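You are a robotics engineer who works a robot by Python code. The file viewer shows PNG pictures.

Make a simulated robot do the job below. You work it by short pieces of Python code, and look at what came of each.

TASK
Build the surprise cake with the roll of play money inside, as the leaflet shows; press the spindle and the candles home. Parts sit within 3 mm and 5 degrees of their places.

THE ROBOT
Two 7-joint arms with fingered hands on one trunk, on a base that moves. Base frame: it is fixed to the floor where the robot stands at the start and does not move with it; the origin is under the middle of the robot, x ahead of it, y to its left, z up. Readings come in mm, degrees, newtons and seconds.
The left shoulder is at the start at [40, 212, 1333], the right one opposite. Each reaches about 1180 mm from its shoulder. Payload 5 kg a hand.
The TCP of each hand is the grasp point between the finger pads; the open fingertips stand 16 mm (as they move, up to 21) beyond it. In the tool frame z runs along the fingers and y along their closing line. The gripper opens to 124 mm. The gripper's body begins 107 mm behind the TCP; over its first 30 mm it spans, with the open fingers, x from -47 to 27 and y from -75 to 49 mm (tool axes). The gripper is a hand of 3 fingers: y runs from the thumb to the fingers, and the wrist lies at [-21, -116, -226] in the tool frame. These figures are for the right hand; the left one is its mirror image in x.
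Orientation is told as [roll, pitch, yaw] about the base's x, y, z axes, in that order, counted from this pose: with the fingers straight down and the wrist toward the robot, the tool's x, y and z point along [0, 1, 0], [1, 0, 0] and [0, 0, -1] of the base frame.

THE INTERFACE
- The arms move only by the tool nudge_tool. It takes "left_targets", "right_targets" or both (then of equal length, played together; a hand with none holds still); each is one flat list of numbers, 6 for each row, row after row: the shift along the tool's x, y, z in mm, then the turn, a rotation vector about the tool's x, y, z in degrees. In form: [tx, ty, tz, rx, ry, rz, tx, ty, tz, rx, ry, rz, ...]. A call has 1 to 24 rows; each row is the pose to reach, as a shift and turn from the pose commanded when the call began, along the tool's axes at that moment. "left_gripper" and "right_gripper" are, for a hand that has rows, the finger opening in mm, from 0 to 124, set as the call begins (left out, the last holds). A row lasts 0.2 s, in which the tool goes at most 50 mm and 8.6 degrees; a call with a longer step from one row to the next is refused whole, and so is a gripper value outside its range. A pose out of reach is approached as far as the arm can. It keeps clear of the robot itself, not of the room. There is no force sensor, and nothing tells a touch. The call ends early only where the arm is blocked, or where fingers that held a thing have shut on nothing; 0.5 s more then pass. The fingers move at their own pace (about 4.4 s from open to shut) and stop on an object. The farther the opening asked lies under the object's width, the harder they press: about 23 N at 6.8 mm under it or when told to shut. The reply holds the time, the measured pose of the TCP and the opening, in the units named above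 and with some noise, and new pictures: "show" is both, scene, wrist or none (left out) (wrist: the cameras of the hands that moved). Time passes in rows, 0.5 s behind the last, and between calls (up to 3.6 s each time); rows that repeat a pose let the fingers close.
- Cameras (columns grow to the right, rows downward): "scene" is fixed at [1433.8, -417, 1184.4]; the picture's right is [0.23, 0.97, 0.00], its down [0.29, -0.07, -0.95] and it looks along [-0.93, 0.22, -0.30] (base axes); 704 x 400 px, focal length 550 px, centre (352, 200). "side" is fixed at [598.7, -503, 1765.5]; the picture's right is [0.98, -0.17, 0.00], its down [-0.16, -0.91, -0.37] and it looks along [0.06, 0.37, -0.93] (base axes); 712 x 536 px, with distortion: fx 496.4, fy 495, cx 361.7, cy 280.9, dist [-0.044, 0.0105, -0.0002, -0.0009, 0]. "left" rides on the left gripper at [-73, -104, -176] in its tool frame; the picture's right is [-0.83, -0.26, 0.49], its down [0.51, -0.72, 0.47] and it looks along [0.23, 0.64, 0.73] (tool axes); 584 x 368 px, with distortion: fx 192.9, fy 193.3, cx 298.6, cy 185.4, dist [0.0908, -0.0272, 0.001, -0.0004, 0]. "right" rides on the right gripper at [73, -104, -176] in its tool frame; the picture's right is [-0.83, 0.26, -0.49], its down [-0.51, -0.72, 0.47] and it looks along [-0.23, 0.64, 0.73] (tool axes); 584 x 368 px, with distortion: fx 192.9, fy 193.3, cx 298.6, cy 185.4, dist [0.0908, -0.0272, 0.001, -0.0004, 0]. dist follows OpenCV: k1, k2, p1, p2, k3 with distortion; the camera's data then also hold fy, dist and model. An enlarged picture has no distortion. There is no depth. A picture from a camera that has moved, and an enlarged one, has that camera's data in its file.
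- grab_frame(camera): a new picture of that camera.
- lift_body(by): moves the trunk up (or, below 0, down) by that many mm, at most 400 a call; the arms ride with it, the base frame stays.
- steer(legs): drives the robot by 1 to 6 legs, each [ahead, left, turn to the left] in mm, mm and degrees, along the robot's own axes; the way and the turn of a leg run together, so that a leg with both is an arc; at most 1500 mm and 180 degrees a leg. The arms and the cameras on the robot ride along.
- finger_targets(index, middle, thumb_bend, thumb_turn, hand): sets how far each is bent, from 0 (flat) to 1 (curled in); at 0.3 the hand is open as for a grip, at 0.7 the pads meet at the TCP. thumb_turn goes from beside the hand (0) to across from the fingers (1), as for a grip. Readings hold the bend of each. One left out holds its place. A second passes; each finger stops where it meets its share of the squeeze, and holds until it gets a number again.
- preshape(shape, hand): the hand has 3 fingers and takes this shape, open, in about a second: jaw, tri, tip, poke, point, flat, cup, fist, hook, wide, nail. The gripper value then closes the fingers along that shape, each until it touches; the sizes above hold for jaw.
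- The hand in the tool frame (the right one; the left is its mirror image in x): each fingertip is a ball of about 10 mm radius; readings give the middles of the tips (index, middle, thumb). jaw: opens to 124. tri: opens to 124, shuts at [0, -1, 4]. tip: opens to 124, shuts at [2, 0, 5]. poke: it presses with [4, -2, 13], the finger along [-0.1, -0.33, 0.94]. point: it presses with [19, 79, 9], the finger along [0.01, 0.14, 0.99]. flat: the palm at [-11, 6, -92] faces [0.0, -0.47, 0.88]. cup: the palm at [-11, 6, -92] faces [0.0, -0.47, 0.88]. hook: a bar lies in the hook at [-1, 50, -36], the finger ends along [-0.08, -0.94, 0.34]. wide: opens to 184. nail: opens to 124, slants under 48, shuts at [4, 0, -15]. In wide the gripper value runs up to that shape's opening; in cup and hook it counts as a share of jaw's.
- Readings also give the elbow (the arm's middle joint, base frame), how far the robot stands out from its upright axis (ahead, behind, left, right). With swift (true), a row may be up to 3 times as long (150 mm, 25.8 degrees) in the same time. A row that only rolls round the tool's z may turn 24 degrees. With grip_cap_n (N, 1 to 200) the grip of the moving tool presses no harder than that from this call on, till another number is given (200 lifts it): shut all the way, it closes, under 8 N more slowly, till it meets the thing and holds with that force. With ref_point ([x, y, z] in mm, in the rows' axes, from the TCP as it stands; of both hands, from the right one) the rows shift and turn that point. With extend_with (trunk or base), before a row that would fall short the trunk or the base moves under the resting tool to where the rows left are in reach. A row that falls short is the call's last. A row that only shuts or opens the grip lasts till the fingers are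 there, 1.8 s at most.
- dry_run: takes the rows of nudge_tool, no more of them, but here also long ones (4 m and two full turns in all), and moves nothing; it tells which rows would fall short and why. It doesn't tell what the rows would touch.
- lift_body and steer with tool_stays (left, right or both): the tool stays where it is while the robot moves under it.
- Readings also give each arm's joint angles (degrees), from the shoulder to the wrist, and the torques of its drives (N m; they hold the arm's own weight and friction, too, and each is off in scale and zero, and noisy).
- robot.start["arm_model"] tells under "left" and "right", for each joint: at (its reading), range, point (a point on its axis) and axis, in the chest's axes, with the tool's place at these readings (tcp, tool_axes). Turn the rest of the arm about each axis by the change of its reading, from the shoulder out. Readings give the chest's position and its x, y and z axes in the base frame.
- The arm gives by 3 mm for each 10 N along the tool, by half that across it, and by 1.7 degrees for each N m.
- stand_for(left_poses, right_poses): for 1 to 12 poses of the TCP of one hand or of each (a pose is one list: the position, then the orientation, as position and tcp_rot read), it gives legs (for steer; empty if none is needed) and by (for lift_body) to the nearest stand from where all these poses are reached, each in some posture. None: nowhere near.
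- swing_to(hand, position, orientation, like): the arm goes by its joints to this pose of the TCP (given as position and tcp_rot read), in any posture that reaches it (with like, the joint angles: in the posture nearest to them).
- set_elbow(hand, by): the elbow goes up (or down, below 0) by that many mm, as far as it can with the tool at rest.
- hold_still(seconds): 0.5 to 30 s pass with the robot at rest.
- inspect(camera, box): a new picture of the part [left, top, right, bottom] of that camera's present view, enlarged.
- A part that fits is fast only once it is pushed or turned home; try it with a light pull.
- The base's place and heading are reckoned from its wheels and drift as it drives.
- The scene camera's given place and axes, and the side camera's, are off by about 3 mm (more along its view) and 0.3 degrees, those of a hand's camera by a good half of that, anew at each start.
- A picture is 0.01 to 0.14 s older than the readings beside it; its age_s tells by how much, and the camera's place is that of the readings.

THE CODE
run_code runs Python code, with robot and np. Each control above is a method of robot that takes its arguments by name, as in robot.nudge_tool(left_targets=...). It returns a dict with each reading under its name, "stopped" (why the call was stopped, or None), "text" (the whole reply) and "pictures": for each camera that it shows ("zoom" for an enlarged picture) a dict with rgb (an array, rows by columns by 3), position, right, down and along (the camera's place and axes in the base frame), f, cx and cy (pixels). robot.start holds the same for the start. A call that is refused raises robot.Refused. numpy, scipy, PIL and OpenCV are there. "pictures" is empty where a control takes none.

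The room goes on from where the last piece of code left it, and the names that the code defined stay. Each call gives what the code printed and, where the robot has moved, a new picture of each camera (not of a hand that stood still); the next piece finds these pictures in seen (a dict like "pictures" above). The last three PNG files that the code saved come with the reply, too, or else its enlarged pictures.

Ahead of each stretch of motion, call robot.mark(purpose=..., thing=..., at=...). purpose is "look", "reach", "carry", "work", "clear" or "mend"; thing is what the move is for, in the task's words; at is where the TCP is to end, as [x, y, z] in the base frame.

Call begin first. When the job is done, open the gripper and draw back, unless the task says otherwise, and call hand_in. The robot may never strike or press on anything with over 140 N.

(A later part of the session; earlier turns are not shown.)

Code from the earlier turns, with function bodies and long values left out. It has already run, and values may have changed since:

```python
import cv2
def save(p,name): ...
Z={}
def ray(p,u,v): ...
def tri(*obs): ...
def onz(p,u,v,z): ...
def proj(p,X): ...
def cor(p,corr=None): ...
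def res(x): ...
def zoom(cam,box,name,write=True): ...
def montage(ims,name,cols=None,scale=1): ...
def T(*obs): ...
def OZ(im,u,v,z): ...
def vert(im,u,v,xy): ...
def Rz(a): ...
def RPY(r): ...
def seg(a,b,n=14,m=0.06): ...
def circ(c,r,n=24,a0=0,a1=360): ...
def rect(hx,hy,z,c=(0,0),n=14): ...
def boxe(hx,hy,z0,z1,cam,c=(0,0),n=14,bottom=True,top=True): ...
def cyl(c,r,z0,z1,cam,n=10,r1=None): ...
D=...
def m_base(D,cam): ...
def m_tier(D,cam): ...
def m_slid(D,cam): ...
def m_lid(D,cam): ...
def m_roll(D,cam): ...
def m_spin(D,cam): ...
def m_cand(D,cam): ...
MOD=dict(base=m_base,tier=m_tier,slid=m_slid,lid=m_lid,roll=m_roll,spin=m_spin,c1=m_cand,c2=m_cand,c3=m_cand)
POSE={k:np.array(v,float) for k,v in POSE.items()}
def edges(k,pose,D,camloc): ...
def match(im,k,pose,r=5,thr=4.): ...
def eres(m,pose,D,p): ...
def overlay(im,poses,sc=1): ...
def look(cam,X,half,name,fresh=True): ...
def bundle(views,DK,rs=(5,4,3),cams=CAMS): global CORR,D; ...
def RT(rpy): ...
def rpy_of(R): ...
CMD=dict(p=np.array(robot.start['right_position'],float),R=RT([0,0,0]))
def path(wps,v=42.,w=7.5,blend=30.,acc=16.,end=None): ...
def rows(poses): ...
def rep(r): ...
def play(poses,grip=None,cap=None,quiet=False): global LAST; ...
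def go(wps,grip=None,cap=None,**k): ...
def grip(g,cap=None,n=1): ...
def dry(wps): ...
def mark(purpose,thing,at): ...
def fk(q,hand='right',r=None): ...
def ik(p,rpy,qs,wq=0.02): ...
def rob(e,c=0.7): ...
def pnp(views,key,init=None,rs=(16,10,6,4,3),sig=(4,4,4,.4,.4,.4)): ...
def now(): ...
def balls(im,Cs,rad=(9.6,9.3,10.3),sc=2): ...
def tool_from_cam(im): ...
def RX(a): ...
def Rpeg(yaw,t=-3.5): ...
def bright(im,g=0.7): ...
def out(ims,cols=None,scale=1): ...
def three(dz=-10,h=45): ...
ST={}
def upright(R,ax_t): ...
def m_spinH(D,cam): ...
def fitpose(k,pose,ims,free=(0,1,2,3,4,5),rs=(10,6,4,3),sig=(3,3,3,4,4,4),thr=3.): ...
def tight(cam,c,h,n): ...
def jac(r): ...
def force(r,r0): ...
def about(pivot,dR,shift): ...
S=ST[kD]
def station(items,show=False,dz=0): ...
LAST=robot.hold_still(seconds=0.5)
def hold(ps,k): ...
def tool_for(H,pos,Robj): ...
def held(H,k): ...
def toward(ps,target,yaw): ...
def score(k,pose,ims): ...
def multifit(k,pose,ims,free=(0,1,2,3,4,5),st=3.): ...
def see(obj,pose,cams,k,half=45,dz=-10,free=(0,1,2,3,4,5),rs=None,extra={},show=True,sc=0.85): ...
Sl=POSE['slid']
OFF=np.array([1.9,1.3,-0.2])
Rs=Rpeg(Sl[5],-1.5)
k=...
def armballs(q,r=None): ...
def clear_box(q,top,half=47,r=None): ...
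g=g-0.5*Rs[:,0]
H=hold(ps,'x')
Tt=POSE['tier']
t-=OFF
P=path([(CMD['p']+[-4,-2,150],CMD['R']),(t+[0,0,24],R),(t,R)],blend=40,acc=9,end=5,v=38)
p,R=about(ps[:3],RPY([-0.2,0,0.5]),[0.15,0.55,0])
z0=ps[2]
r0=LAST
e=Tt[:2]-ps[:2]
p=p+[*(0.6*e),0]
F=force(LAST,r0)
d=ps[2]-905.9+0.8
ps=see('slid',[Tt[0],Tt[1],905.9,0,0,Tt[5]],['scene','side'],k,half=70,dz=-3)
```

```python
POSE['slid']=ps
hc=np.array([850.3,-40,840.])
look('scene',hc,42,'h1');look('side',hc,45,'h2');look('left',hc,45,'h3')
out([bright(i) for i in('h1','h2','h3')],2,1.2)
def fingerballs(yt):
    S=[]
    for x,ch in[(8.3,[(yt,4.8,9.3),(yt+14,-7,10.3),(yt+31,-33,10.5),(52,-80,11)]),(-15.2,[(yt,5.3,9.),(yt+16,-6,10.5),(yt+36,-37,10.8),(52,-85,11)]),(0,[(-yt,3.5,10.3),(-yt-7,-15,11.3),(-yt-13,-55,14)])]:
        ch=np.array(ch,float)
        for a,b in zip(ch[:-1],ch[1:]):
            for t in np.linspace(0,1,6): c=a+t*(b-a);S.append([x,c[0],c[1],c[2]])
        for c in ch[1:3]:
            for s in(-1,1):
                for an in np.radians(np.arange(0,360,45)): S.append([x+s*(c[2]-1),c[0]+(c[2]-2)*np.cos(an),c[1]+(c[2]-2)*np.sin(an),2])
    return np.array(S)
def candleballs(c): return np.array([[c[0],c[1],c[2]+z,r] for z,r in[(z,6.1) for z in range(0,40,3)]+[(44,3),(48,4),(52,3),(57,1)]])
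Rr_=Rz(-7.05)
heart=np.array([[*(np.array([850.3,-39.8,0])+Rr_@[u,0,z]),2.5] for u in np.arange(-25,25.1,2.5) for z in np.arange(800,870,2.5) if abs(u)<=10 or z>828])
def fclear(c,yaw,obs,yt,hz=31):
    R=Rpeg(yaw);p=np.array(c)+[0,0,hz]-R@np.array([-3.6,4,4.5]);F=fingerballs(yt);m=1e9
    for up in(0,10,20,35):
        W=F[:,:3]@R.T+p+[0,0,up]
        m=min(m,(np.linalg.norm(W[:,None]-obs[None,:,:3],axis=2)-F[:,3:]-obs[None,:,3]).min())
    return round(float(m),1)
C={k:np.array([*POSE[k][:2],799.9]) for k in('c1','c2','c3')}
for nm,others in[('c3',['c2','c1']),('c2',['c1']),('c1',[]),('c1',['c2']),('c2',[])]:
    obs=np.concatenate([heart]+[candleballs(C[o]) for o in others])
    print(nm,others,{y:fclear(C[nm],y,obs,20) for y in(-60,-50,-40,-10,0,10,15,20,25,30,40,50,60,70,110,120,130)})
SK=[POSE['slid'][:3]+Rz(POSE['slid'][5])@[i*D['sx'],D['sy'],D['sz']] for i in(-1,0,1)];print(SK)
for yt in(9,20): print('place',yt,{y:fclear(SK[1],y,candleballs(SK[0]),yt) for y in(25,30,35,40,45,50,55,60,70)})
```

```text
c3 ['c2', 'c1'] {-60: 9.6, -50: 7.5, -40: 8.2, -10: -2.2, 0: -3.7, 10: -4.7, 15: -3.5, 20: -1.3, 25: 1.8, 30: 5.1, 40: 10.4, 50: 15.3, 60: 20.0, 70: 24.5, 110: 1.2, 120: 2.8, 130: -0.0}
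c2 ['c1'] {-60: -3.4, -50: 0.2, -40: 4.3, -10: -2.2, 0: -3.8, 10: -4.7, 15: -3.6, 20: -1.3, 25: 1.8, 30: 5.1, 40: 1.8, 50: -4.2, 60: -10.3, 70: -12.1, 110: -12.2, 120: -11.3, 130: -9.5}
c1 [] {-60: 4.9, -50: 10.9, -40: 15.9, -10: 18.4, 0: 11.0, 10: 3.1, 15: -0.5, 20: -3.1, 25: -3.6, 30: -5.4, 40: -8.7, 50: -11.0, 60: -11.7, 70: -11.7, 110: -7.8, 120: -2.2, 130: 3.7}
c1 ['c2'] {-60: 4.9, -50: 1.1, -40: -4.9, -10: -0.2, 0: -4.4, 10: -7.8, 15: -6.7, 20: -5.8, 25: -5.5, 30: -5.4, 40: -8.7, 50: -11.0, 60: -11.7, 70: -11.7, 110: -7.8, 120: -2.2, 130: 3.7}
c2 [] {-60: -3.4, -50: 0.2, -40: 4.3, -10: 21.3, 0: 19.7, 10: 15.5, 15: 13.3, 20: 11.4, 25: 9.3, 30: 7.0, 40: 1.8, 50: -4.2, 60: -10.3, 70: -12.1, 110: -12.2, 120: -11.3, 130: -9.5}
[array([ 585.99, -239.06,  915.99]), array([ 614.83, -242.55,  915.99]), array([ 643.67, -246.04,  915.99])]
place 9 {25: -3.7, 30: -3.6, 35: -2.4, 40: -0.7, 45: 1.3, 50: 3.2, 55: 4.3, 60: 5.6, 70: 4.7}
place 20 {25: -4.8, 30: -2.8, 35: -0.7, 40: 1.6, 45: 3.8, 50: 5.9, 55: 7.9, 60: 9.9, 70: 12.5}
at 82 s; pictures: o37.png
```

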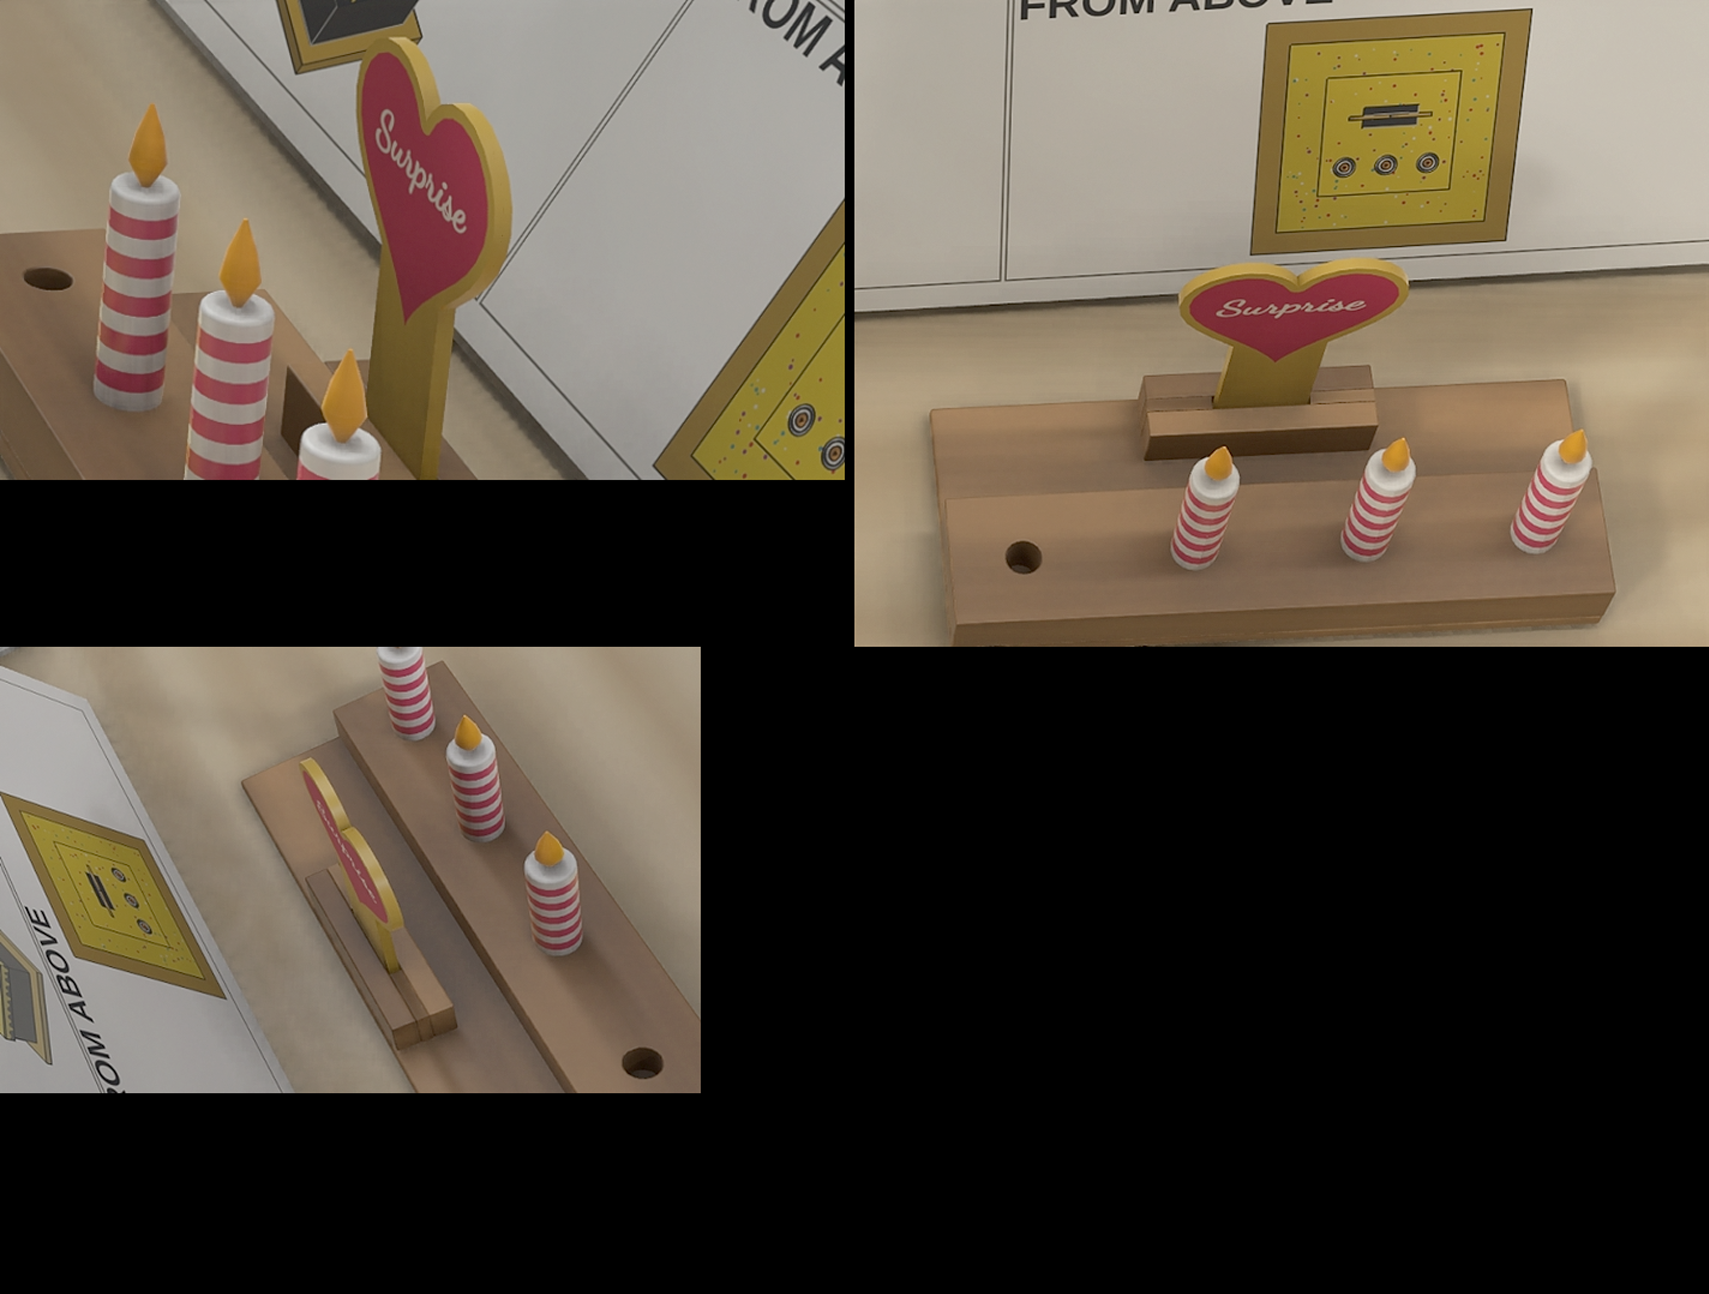

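```python
def fitrack(names):
    look('side',[867,-85,820],60,'k1');look('left',[867,-85,820],60,'k2');look('scene',[867,-85,820],45,'k3')
    for n in names: POSE[n]=fitpose(n,[*POSE[n][:2],799.9,0,0,0],['k1','k2','k3'],(0,1),rs=(7,4,3))
fitrack(['c1','c2','c3'])
PEG=np.array([-3.9,3.6,4.5]);AX0=np.array([-0.025,0.08,-1.]);AX0/=np.linalg.norm(AX0)
def cgrasp(n,yaw,hz=30):
    R=upright(Rpeg(yaw),AX0);return np.array([*POSE[n][:2],799.9+hz])-R@PEG-OFF,R
p,R=CMD['p'].copy(),CMD['R']
mark('clear','small lid',p+[0,0,35])
grip(46)
g,Rg=cgrasp('c3',45)
P=path([(p+[0,0,45],R),(g+[-25,-10,105],Rg),(g+[0,0,48],Rg)],blend=25,acc=13,end=9)
d=robot.dry_run(right_targets=rows(P))['text'];print(d[:30],len(P));assert d.startswith('every')
play(P[:2],quiet=True);print(CMD['p']);mark('reach','candle',g);play(P[2:],grip=22)
POSE['slid']=see('slid',POSE['slid'],['scene'],k,half=70,dz=-3,free=(1,2,5),show=False)
print(clear_box(LAST['right_joint angles'],922))
three(-25,55)
```

```text
c1 [823.41 -79.65 799.9    0.     0.     0.  ] med 0.45 [32, 32, 32]
c2 [867.14 -85.1  799.9    0.     0.     0.  ] med 0.33 [32, 31, 32]
c3 [910.96 -90.5  799.9    0.     0.     0.  ] med 0.21 [31, 31, 32]
t 83.4 stop None pos [619.1, -201.5, 923.8] rot [-0.4, -1.2, -6.3] w 47.8 | cmd [ 618.25 -201.8   921.87] [-0.19 -1.56 -6.3 ]
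  tips [[7.2, 32.7, 5.1], [-16.0, 32.4, 5.0], [0.0, -35.6, 3.7]] q [35.8, 37.0, -28.3, 124.4, 17.2, -90.9, 45.5] elbow [200.8, -483.1, 973.1] tq [22.12, 12.79, 8.9, 11.25, -0.62, 0.55, 0.09]
every row is in reach
right fi 15
[ 621.21 -200.66  959.09]
t 87.4 stop None pos [905.3, -90.4, 882.5] rot [-1.6, -4.5, 45.0] w 22.4 | cmd [903.43 -91.76 882.2 ] [-1.43 -4.57 45.1 ]
  tips [[8.6, 21.3, 5.2], [-15.6, 21.5, 4.9], [-0.6, -22.1, 3.9]] q [66.0, 19.1, -37.9, 64.9, 55.2, -60.3, -25.4] elbow [404.0, -347.8, 1054.1] tq [43.54, 3.84, 9.92, 14.33, 0.43, 1.21, 0.22]
slid best [ 617.71 -218.65  905.9     0.24   -0.02   -6.8 ] [150, 149, 138, 65, 62, 61, 52, 48, 29]
72
at 87 s; pictures: scene, right, side, o38.png
```

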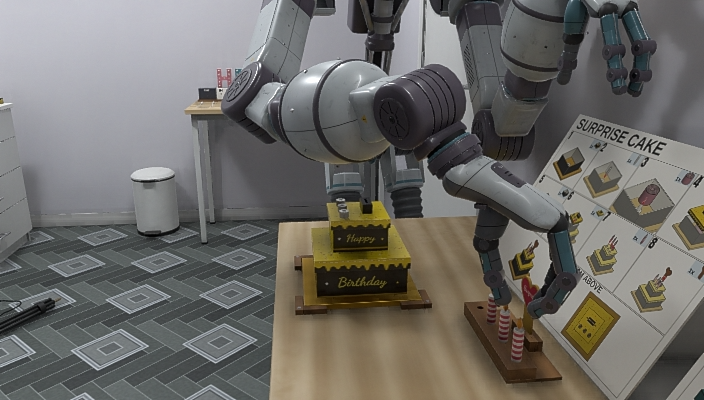

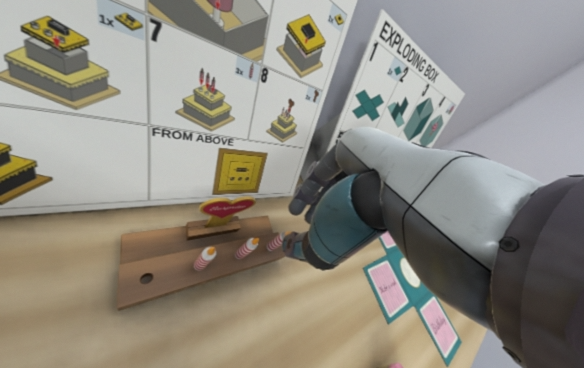

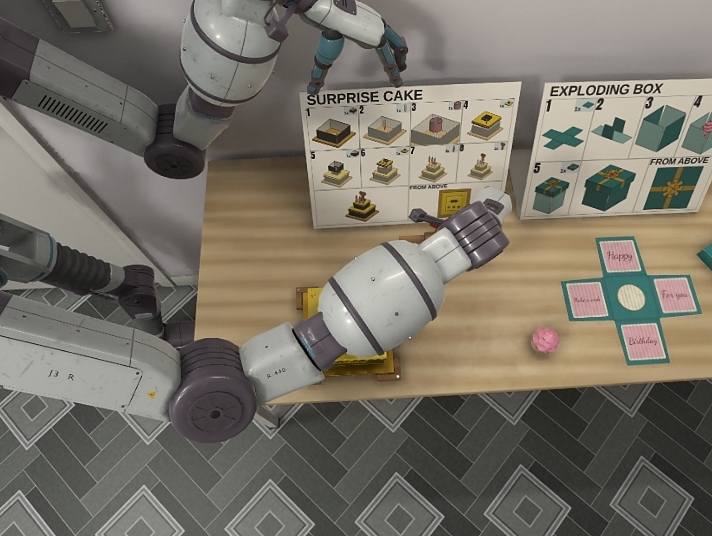

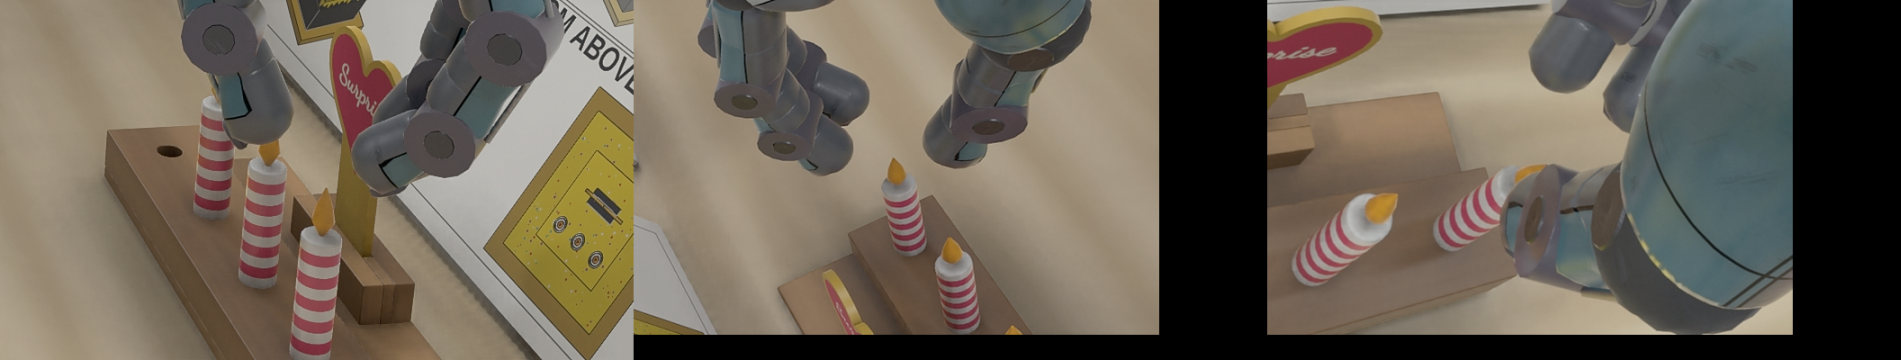

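```python
D.update(rkx=84.,rky=15.,rkh=4.3,hbx=28.,hby=8.,hbz=0.,hbc=42.5)
def m_rack(D,cam): return rect(D['rkx'],D['rky'],0,n=16)+[circ((-66.15,0,0),D['rkh'],20)]+rect(D['hbx'],D['hby'],D['hbz'],(0,D['hbc']),8)
MOD['rack']=m_rack;POSE['rack']=np.array([845.3,-82.4,799.9,0,0,-7.05])
for uv in[(157,190),(162,257),(516,239),(507,175),(264,123),(266,154),(389,149),(387,117)]: print(Rz(-7.05).T@(OZ('s_rack',*uv,799.9)-POSE['rack'][:3]))
print(Rz(-7.05).T@(T(('s_rack',389,149),('c_pegs2',1102-712,173))[0]-POSE['rack'][:3]),Rz(-7.05).T@(T(('s_rack',387,117),('c_pegs2',1172-712,168))[0]-POSE['rack'][:3]),Rz(-7.05).T@(T(('s_rack',516,239),('c_pegs2',985-712,318))[0]-POSE['rack'][:3]))
```

```text
[-85.54  16.67   0.  ]
[-86.05 -18.95   0.  ]
[ 84.46 -18.43  -0.  ]
[84.97 15.8   0.  ]
[-30.11  50.31   0.  ]
[-30.83  33.31   0.  ]
[29.43 32.88  0.  ]
[30.57 50.43  0.  ]
[29.62 33.2  -0.98] [30.56 50.32 -0.14] [ 84.67 -17.94  -0.56]
at 87 s; pictures: none, as the robot has not moved
```

```python
D.update(rkx=85.2,rky=17.5,hbx=30.2,hby=8.6,hbz=-0.5,hbc=41.8,rkc=-1.)
def m_rack(D,cam): return rect(D['rkx'],D['rky'],0,(0,D['rkc']),n=16)+[circ((-66.15,0,0),D['rkh'],20)]+rect(D['hbx'],D['hby'],D['hbz'],(0,D['hbc']),8)
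MOD['rack']=m_rack
look('side',POSE['rack'][:3],75,'k4')
bundle([(i,'rack') for i in('k1','k2','k3','h2','h3','scene0_c3','c_pegs2')],['rkx','rky','rkc','rkh','hbx','hby','hbz','hbc'],rs=(6,4,3),cams=[])
print(POSE['rack'],{k:round(D[k],2) for k in['rkx','rky','rkc','rkh','hbx','hby','hbz','hbc']})
def atrack(names,show=False): return station([('rack',POSE['rack'][:3]+[-10,10,0],75)]+[(n,POSE[n][:3]+[0,0,20],30) for n in names],show)
k=atrack(['c1','c2','c3'],True)
off=ST[k]['p']-CMD['p'];assert np.linalg.norm(off-OFF)<2
g2=g+0.8*(OFF-off)*[1,1,0]
go([(g2,Rg)],v=14,acc=7,end=5)
k=atrack(['c1','c2','c3']);S=ST[k];print('candle in tool',S['R'].T@(POSE['c3'][:3]+[0,0,30]-S['p']))
three(-5,40)
```

```text
6 0.25374098797447986 596
4 0.2038275393872947 584
3 0.200141953591021 580
[845.28 -82.4  799.49   0.     0.    -7.03] {'rkx': np.float64(85.07), 'rky': np.float64(17.9), 'rkc': np.float64(-0.04), 'rkh': np.float64(4.65), 'hbx': np.float64(29.95), 'hby': np.float64(8.9), 'hbz': np.float64(-0.01), 'hbc': np.float64(42.02)}
right26 [-1.35 -0.31 -0.18 -0.07  0.23 -0.05] med 0.39 200
  tool [906.03 -88.59 881.27] [-1.59 -4.64 45.15] minus cmd [ 2.59  3.16 -0.93] [-0.15 -0.06  0.05]
Traceback (most recent call last):
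  File "code54", line 9, in <module>
    off=ST[k]['p']-CMD['p'];assert np.linalg.norm(off-OFF)<2
                                   ^^^^^^^^^^^^^^^^^^^^^^^^^
AssertionError
at 87 s; pictures: o39.png
```

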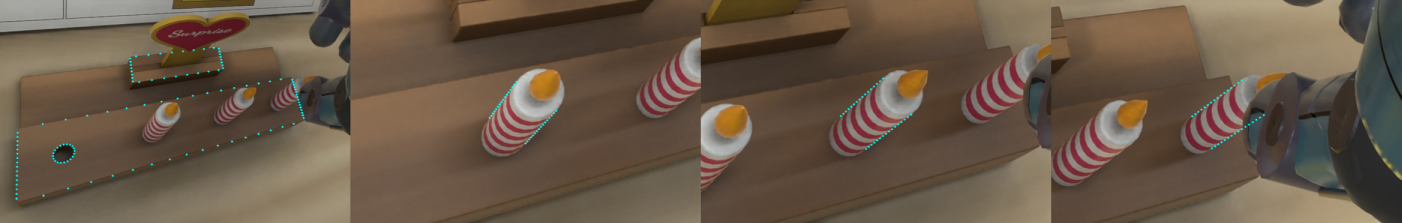

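```python
g2=g+0.55*(OFF-off)*[1,1,0]
go([(g2,Rg)],v=14,acc=7,end=5)
k=atrack(['c1','c2','c3']);S=ST[k];print('candle in tool',S['R'].T@(POSE['c3'][:3]+[0,0,30]-S['p']))
three(-5,40)
```

```text
t 89.0 stop None pos [903.4, -92.8, 833.9] rot [-1.6, -4.5, 45.0] w 22.4 | cmd [903.05 -92.78 834.2 ] [-1.43 -4.57 45.1 ]
  tips [[8.6, 21.3, 5.2], [-15.6, 21.5, 4.9], [-0.6, -22.1, 3.9]] q [64.2, 17.9, -37.9, 60.8, 55.5, -56.5, -28.9] elbow [400.5, -335.9, 1044.9] tq [44.2, 3.87, 10.14, 14.09, 0.45, 1.3, 0.44]
right27 [ 0.26 -0.27  0.15 -0.05  0.27 -0.01] med 0.37 191
  tool [905.99 -91.27 833.52] [-1.6  -4.6  45.12] minus cmd [ 2.94  1.51 -0.68] [-0.16 -0.03  0.02]
candle in tool [-2.86  3.75  4.02]
at 89 s; pictures: scene, right, side, o40.png
```

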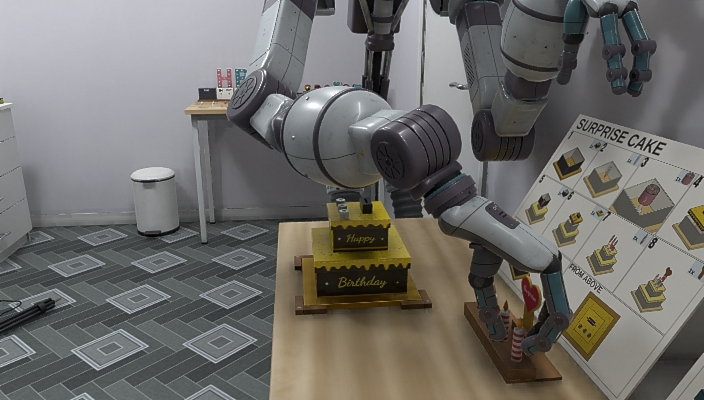

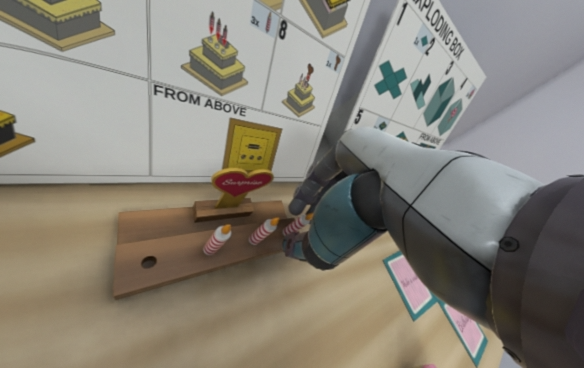

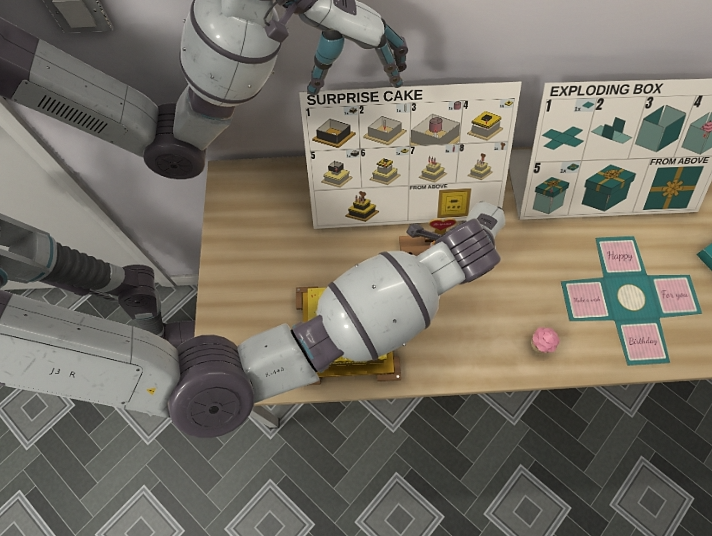

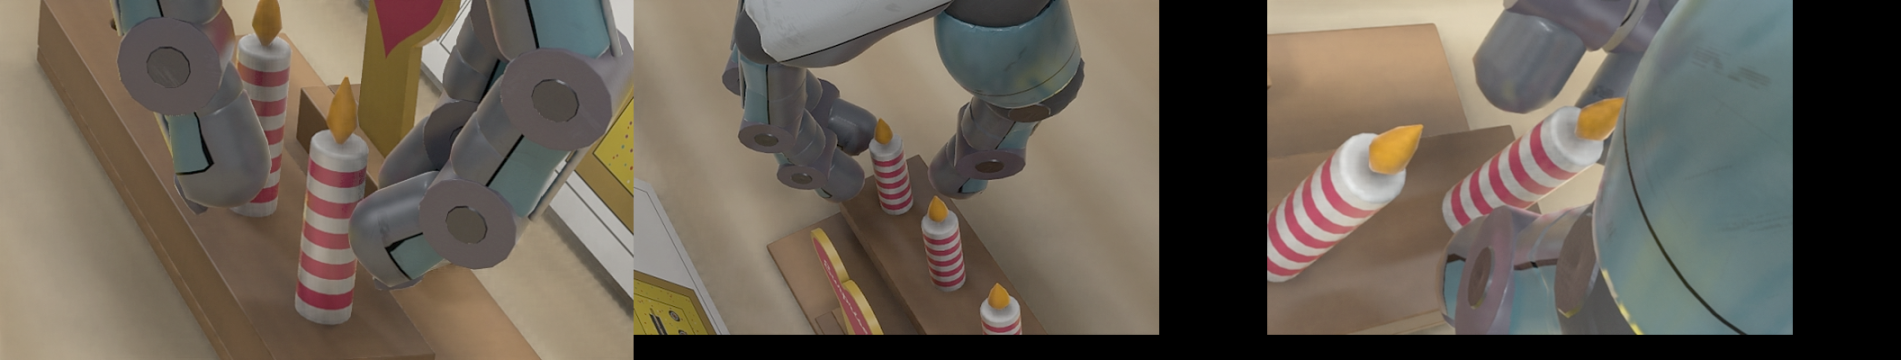

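```python
r0=LAST
grip(0,cap=14);print('F',force(LAST,r0))
three(-12,40)
mark('carry','candle',SK[0]+[-5,0,34])
p,R=CMD['p'].copy(),CMD['R']
play([(p+[0,0,z],R) for z in(3,8,15,26,38,48,54)])
k=atrack(['c1','c2'])
def m_candH(D,cam): return cyl((0,0),6.05,1,18,cam,12)+cyl((0,0),6.05,36,40,cam,3)+cyl((0,0),1.5,-9,-4,cam,5,2.9)+cyl((0,0),3.4,48,57.5,cam,6,0.3)
MOD['candH']=m_candH
c=ST[k]['p']+ST[k]['R']@PEG
for cam,n in(('scene','a1'),('left','a2'),('right','a3')): look(cam,c-[0,0,5],36 if cam=='scene' else 24,n)
Z['a3']['cam']=k
out([bright(i) for i in('a1','a2','a3')],3)
```

```text
t 90.7 stop None pos [903.4, -93.0, 833.7] rot [-1.6, -4.5, 45.0] w 2.8 | cmd [903.05 -92.78 834.2 ] [-1.43 -4.57 45.1 ]
  tips [[9.5, 8.5, 4.1], [-15.4, 9.6, 5.0], [0.0, -9.8, 2.6]] q [64.2, 17.9, -37.9, 60.8, 55.5, -56.5, -28.9] elbow [399.1, -336.6, 1041.6] tq [44.86, 3.53, 10.75, 14.27, 0.46, 1.06, 0.06]
F [ 1.24  0.85 -1.16]
t 92.5 stop None pos [904.1, -92.6, 887.8] rot [-1.7, -4.5, 45.0] w 2.6 | cmd [903.05 -92.78 888.2 ] [-1.43 -4.57 45.1 ]
  tips [[9.5, 8.5, 4.1], [-15.4, 9.6, 5.0], [0.0, -9.8, 2.6]] q [66.3, 19.7, -38.5, 65.4, 55.7, -60.4, -24.8] elbow [405.6, -352.6, 1055.0] tq [44.51, 3.31, 10.56, 12.05, 0.77, 1.11, 0.17]
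right28 [-0.48 -0.35 -0.82 -0.09  0.15 -0.06] med 0.36 180
  tool [905.64 -91.2  887.56] [-1.67 -4.62 45.05] minus cmd [ 2.59  1.58 -0.64] [-0.24 -0.05 -0.05]
at 92 s; pictures: scene, right, side, o41.png
```

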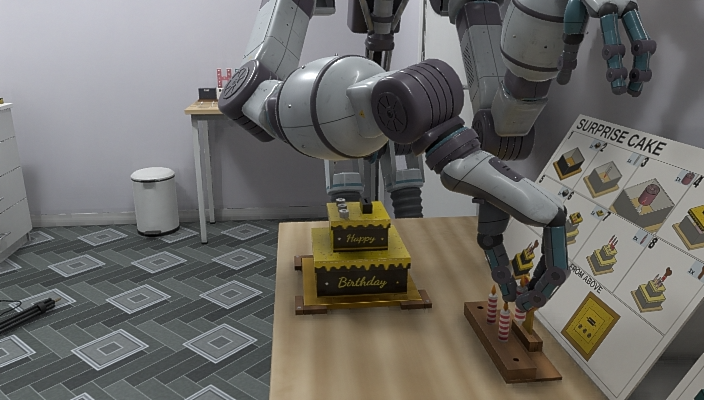

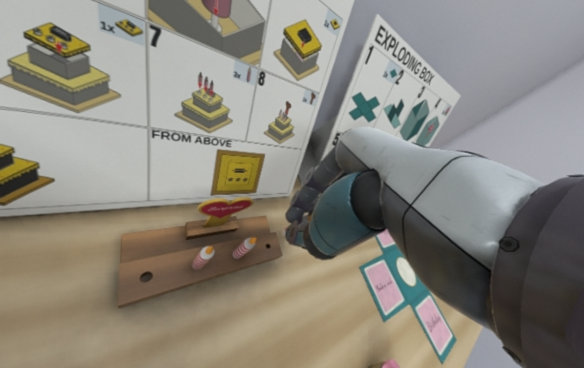

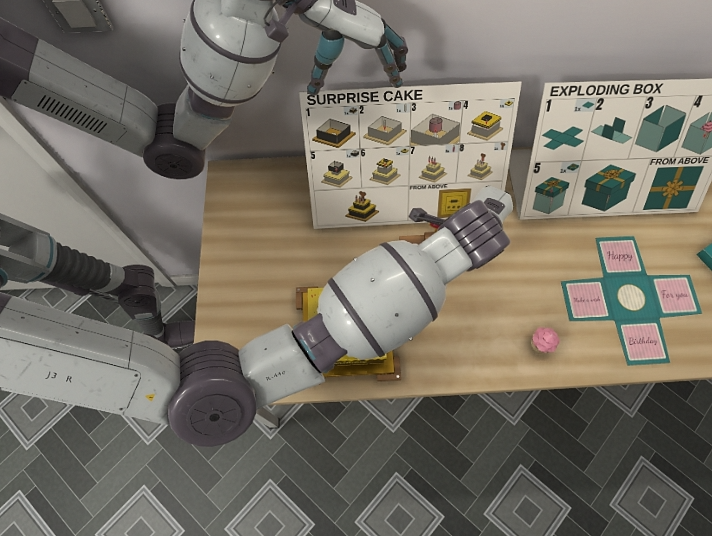

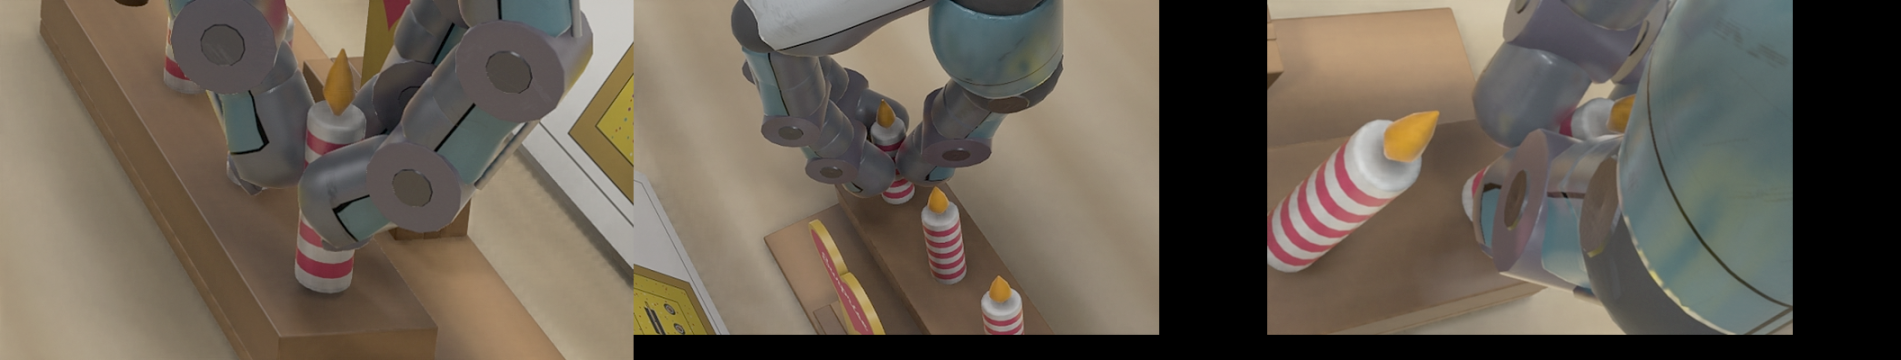

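```python
def crop(im,X,h,sc):
    u,v=proj(cor(im),X)[0];I=bright(im);M=np.array([[sc,0,h*sc-u*sc],[0,sc,h*sc-v*sc]])
    return cv2.warpAffine(I,M,(2*h*sc,2*h*sc),flags=cv2.INTER_CUBIC)
ps=fitpose('candH',[*(c-[0,0,29.6]),0,0,0],['a1','a2','a3'],(0,1,2,3,4),rs=(10,6,4,3))
out([bright(i) for i in('a1','a2','a3')]+[bright(overlay(i,{'candH':ps})) for i in('a1','a2','a3')],3,0.9)
```

```text
candH [910.88 -90.75 855.77   2.02   0.76   0.  ] med 0.51 [49, 34, 29]
at 92 s; pictures: o43.png
```

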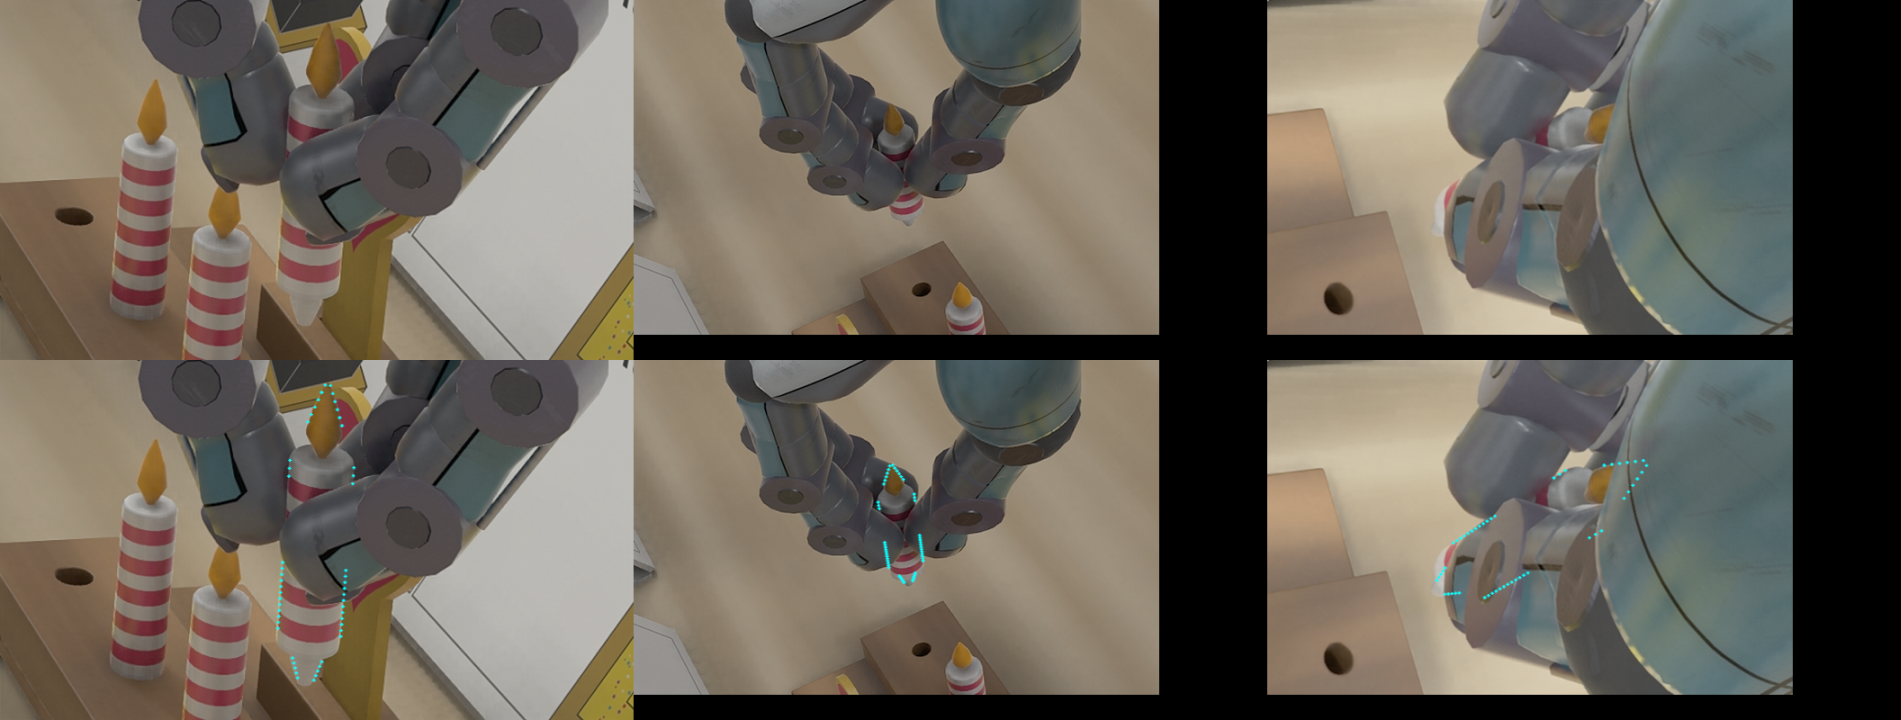

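```python
top,e1=T(('a1',328/.9,21/.9),('a2',(892-633.6)/.9,102/.9));tip,e2=T(('a1',306/.9,321/.9),('a2',(908-633.6)/.9,221/.9),('a3',(1439-1267.2)/.9,230/.9))
print(top,e1,tip,e2,np.linalg.norm(top-tip),RPY(ps[3:]).T@(top-ps[:3]),RPY(ps[3:]).T@(tip-ps[:3]))
S=ST[k];ax=(top-tip)/np.linalg.norm(top-tip);tip_t=S['R'].T@(tip-S['p']);ax_t=S['R'].T@ax;print(tip_t,ax_t)
POSE['slid'][2]=905.8
def sockets(): return [POSE['slid'][:3]+Rz(POSE['slid'][5])@[i*D['sx'],D['sy'],D['sz']] for i in(-1,0,1)]
SK=sockets()
R=upright(Rpeg(22),ax_t);t=SK[0]+[0,0,7]-R@tip_t-OFF;print(t,rpy_of(R))
P=path([(CMD['p']+[-50,-25,85],CMD['R']),(t+[0,0,32],R),(t,R)],blend=35,acc=12,end=5,v=40)
d=robot.dry_run(right_targets=rows(P))['text'];print(d[:30],len(P));assert d.startswith('every')
play(P)
def atcake(show=False): return station([('slid',None,65),('lid',None,110),('rack',None,70)],show)
POSE['slid']=see('slid',POSE['slid'],['scene','side'],k,half=70,dz=-3,free=(0,1,2,5),show=False);SK=sockets()
k=atcake(True);S=ST[k];tipw=S['p']+S['R']@tip_t;print('pred tip',tipw,'socket',SK[0])
tight('scene',tipw+[0,0,22],27,'a1');tight('side',tipw+[0,0,22],22,'a2');look('right',tipw,20,'a3');Z['a3']['cam']=k
out([bright(i) for i in('a1','a2','a3')],2,1.2)
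```

```text
[911.89 -93.19 913.64] [0.3, 0.3] [910.92 -90.6  846.56] [0.3, 0.2, 0.4] 67.1373810196051 [ 0.23 -0.4  57.94] [ 0.16 -0.18 -9.2 ]
[-2.12  0.84 41.28] [-0.07  0.06 -1.  ]
[ 579.1  -237.18  964.2 ] [-3.82 -3.63 22.24]
every row is in reach
right fi 16
t 96.1 stop None pos [578.5, -236.6, 963.5] rot [-4.1, -3.6, 22.2] w 1.7 | cmd [ 579.1  -237.18  964.2 ] [-3.82 -3.63 22.24]
  tips [[8.5, 7.6, 3.6], [-15.9, 8.9, 4.4], [0.0, -9.8, 2.6]] q [32.2, 51.8, -22.8, 130.0, 39.1, -74.4, 23.0] elbow [155.0, -579.8, 1045.6] tq [19.89, 19.79, 11.64, 9.49, -0.7, 1.25, 0.3]
slid best [ 617.14 -218.47  905.72    0.24   -0.02   -6.69] [260, 260, 177, 106, 90, 89, 82, 79, 77]
right29 [ 0.72 -0.95 -1.48 -0.19  0.15 -0.03] med 0.32 367
  tool [ 581.39 -236.    964.  ] [-3.75 -3.58 22.17] minus cmd [ 2.29  1.18 -0.2 ] [ 0.07  0.06 -0.07]
pred tip [ 586.35 -239.17  923.08] socket [ 585.49 -238.96  916.01]
at 96 s; pictures: scene, right, side, o44.png, o45.png
```

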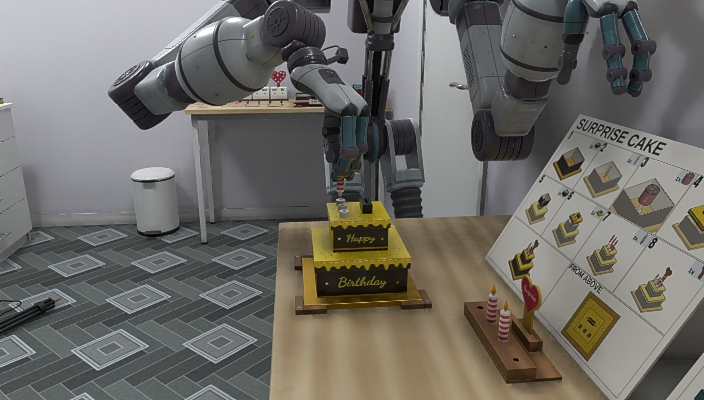

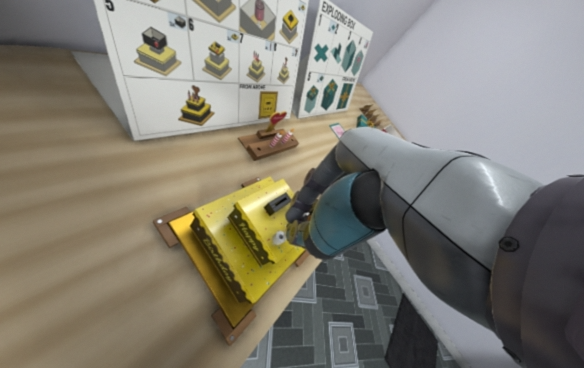

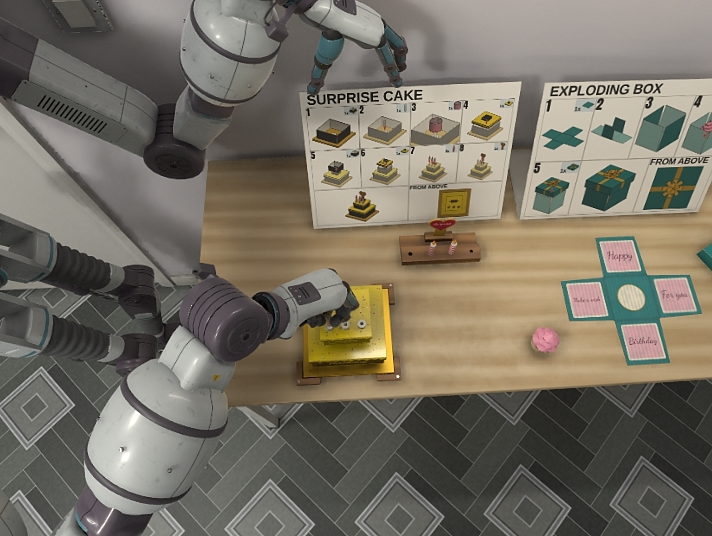

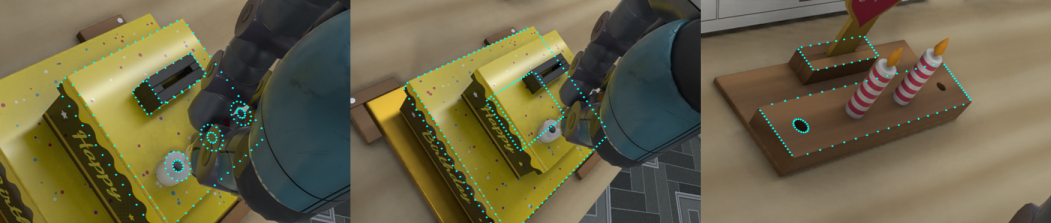

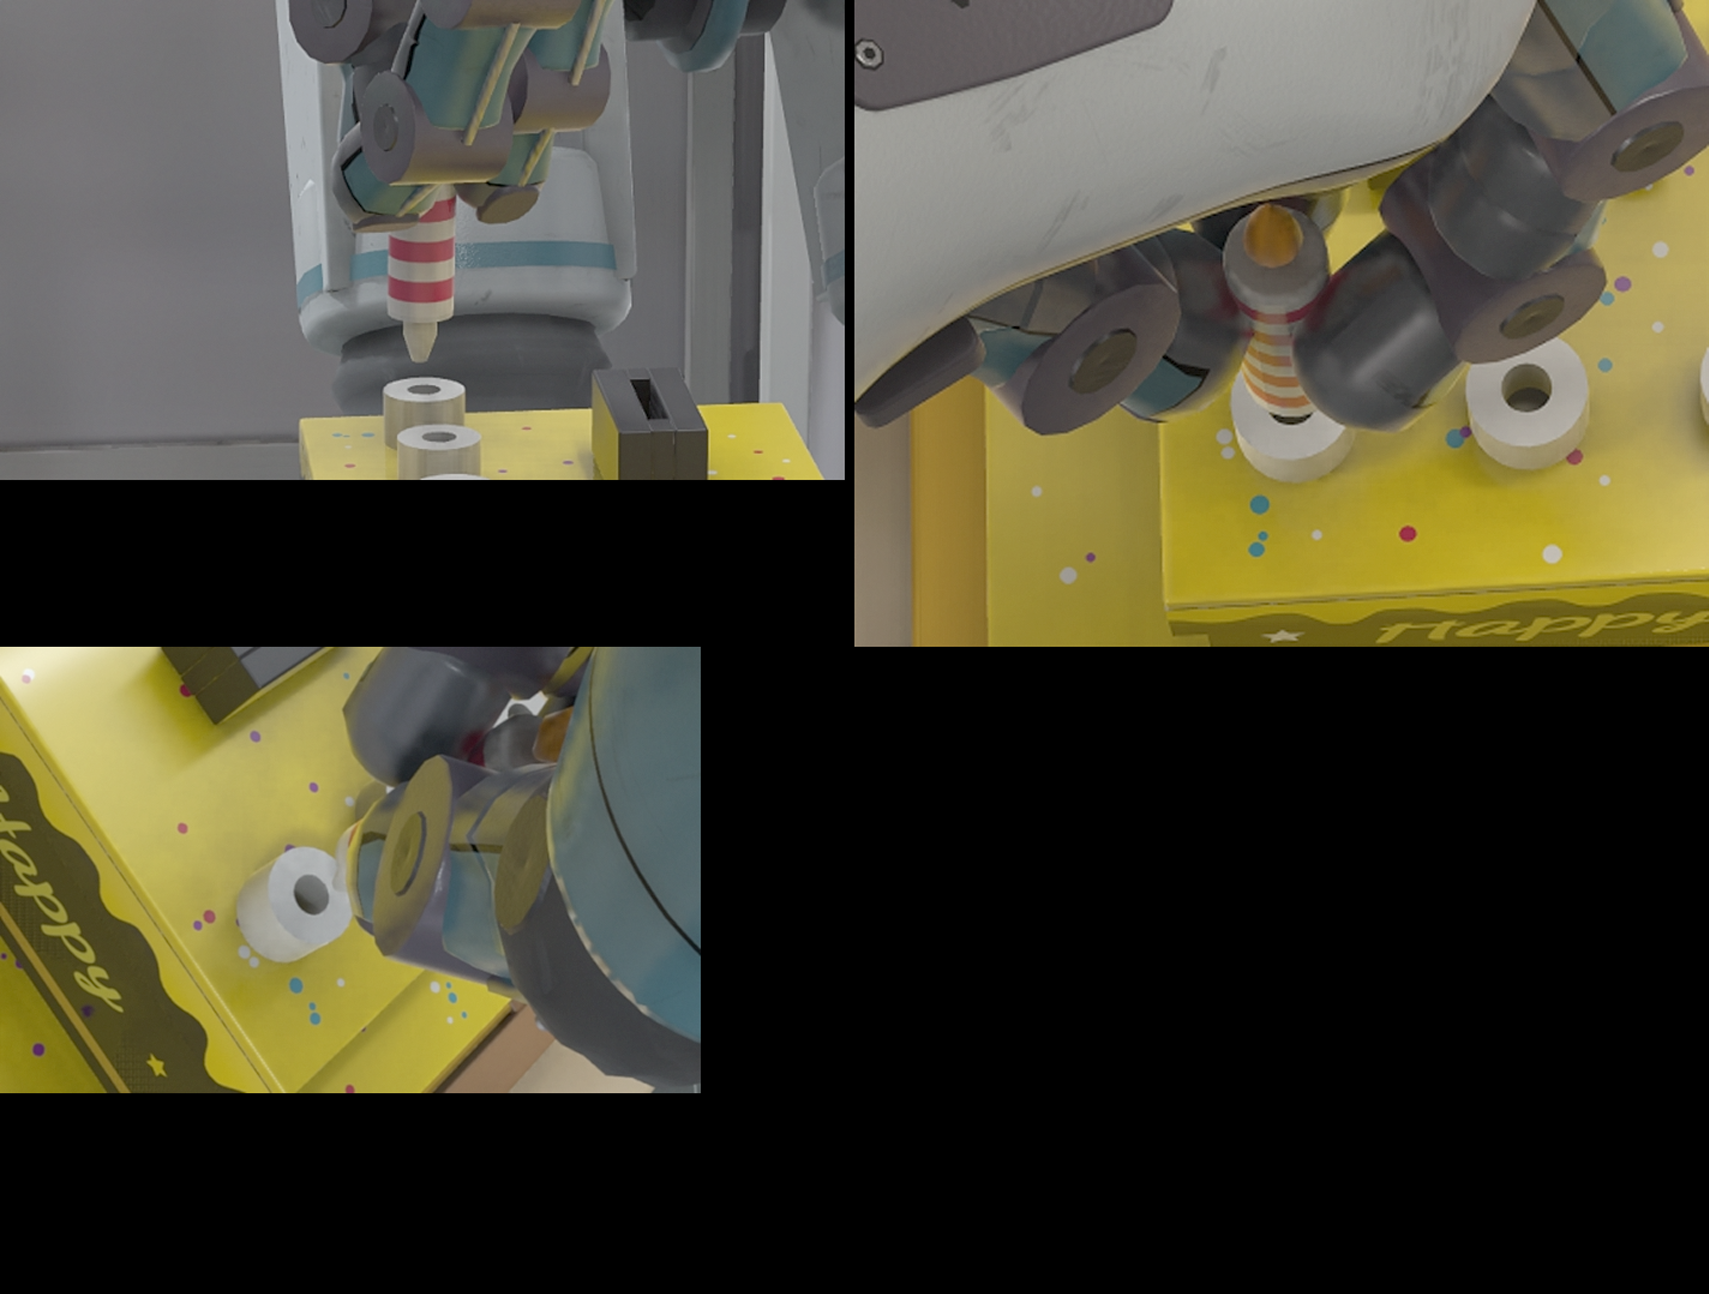

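```python
tipm,e=T(('a1',420/1.2,359/1.2),('a3',340/1.2,(880-646.8)/1.2));hole,e2=T(('a1',424/1.2,389/1.2),('a3',311/1.2,(894-646.8)/1.2))
print(tipm,e,hole,e2)
print('body top',OZ('a2',(1277-854.4)/1.2,259/1.2,tipm[2]+9.2+40.5),'shoulder',OZ('a2',(1287-854.4)/1.2,366/1.2,tipm[2]+9.2),'flame',OZ('a2',(1270-854.4)/1.2,204/1.2,tipm[2]+67))
ps=fitpose('candH',[*(tipm+[0,0,9.2]),0,0,0],['a1','a2'],(0,1,2,3,4),rs=(6,4,3))
```

```text
[ 586.76 -239.79  922.14] [0.0, 0.0] [ 585.48 -238.91  915.9 ] [0.1, 0.1]
body top [ 587.37 -239.22  971.84] shoulder [ 585.97 -239.38  931.34] flame [ 587.81 -238.35  989.14]
candH [ 586.61 -239.7   930.88   -1.22    0.76    0.  ] med 0.41 [42, 22]
at 96 s; pictures: none, as the robot has not moved
```

```python
r0=LAST
p,R=about([586.4,-239.7,922.1],RPY([1.1,-1.2,0]),[-0.75,0.65,0])
mark('work','candle',p-[0,0,15.4])
play([(p-[0,0,z],R) for z in(2.5,5,7.5,10,12.5,15,17)]);print('F',force(LAST,r0))
def cshow(i,extra=()):
    tight('scene',SK[i]+[0,0,22],27,'a1');tight('side',SK[i]+[0,0,22],22,'a2')
    ps=fitpose('candH',[*SK[i],0,0,0],['a1'],(1,3),rs=(6,4,3))
    tight('scene',SK[i]+[0,0,4],12,'a4')
    out([bright('a1'),bright('a4')]+[bright(e) for e in extra],3,0.9)
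cshow(0,['a2'])
```

```text
t 98.0 stop None pos [578.6, -235.9, 948.9] rot [-3.3, -5.0, 22.1] w 1.5 | cmd [ 577.47 -237.34  947.14] [-3.26 -5.16 22.21]
  tips [[8.6, 8.7, 3.9], [-15.9, 8.9, 4.4], [-0.6, -9.5, 2.8]] q [29.3, 52.0, -22.3, 129.7, 37.5, -70.8, 23.0] elbow [134.6, -579.6, 1043.5] tq [17.56, 20.66, 10.03, 9.28, -0.25, 0.93, 0.08]
F [ 1.41 -0.45  2.29]
candH [ 585.49 -238.78  916.01    0.04    0.      0.  ] med 0.26 [35]
at 98 s; pictures: scene, right, side, o46.png
```

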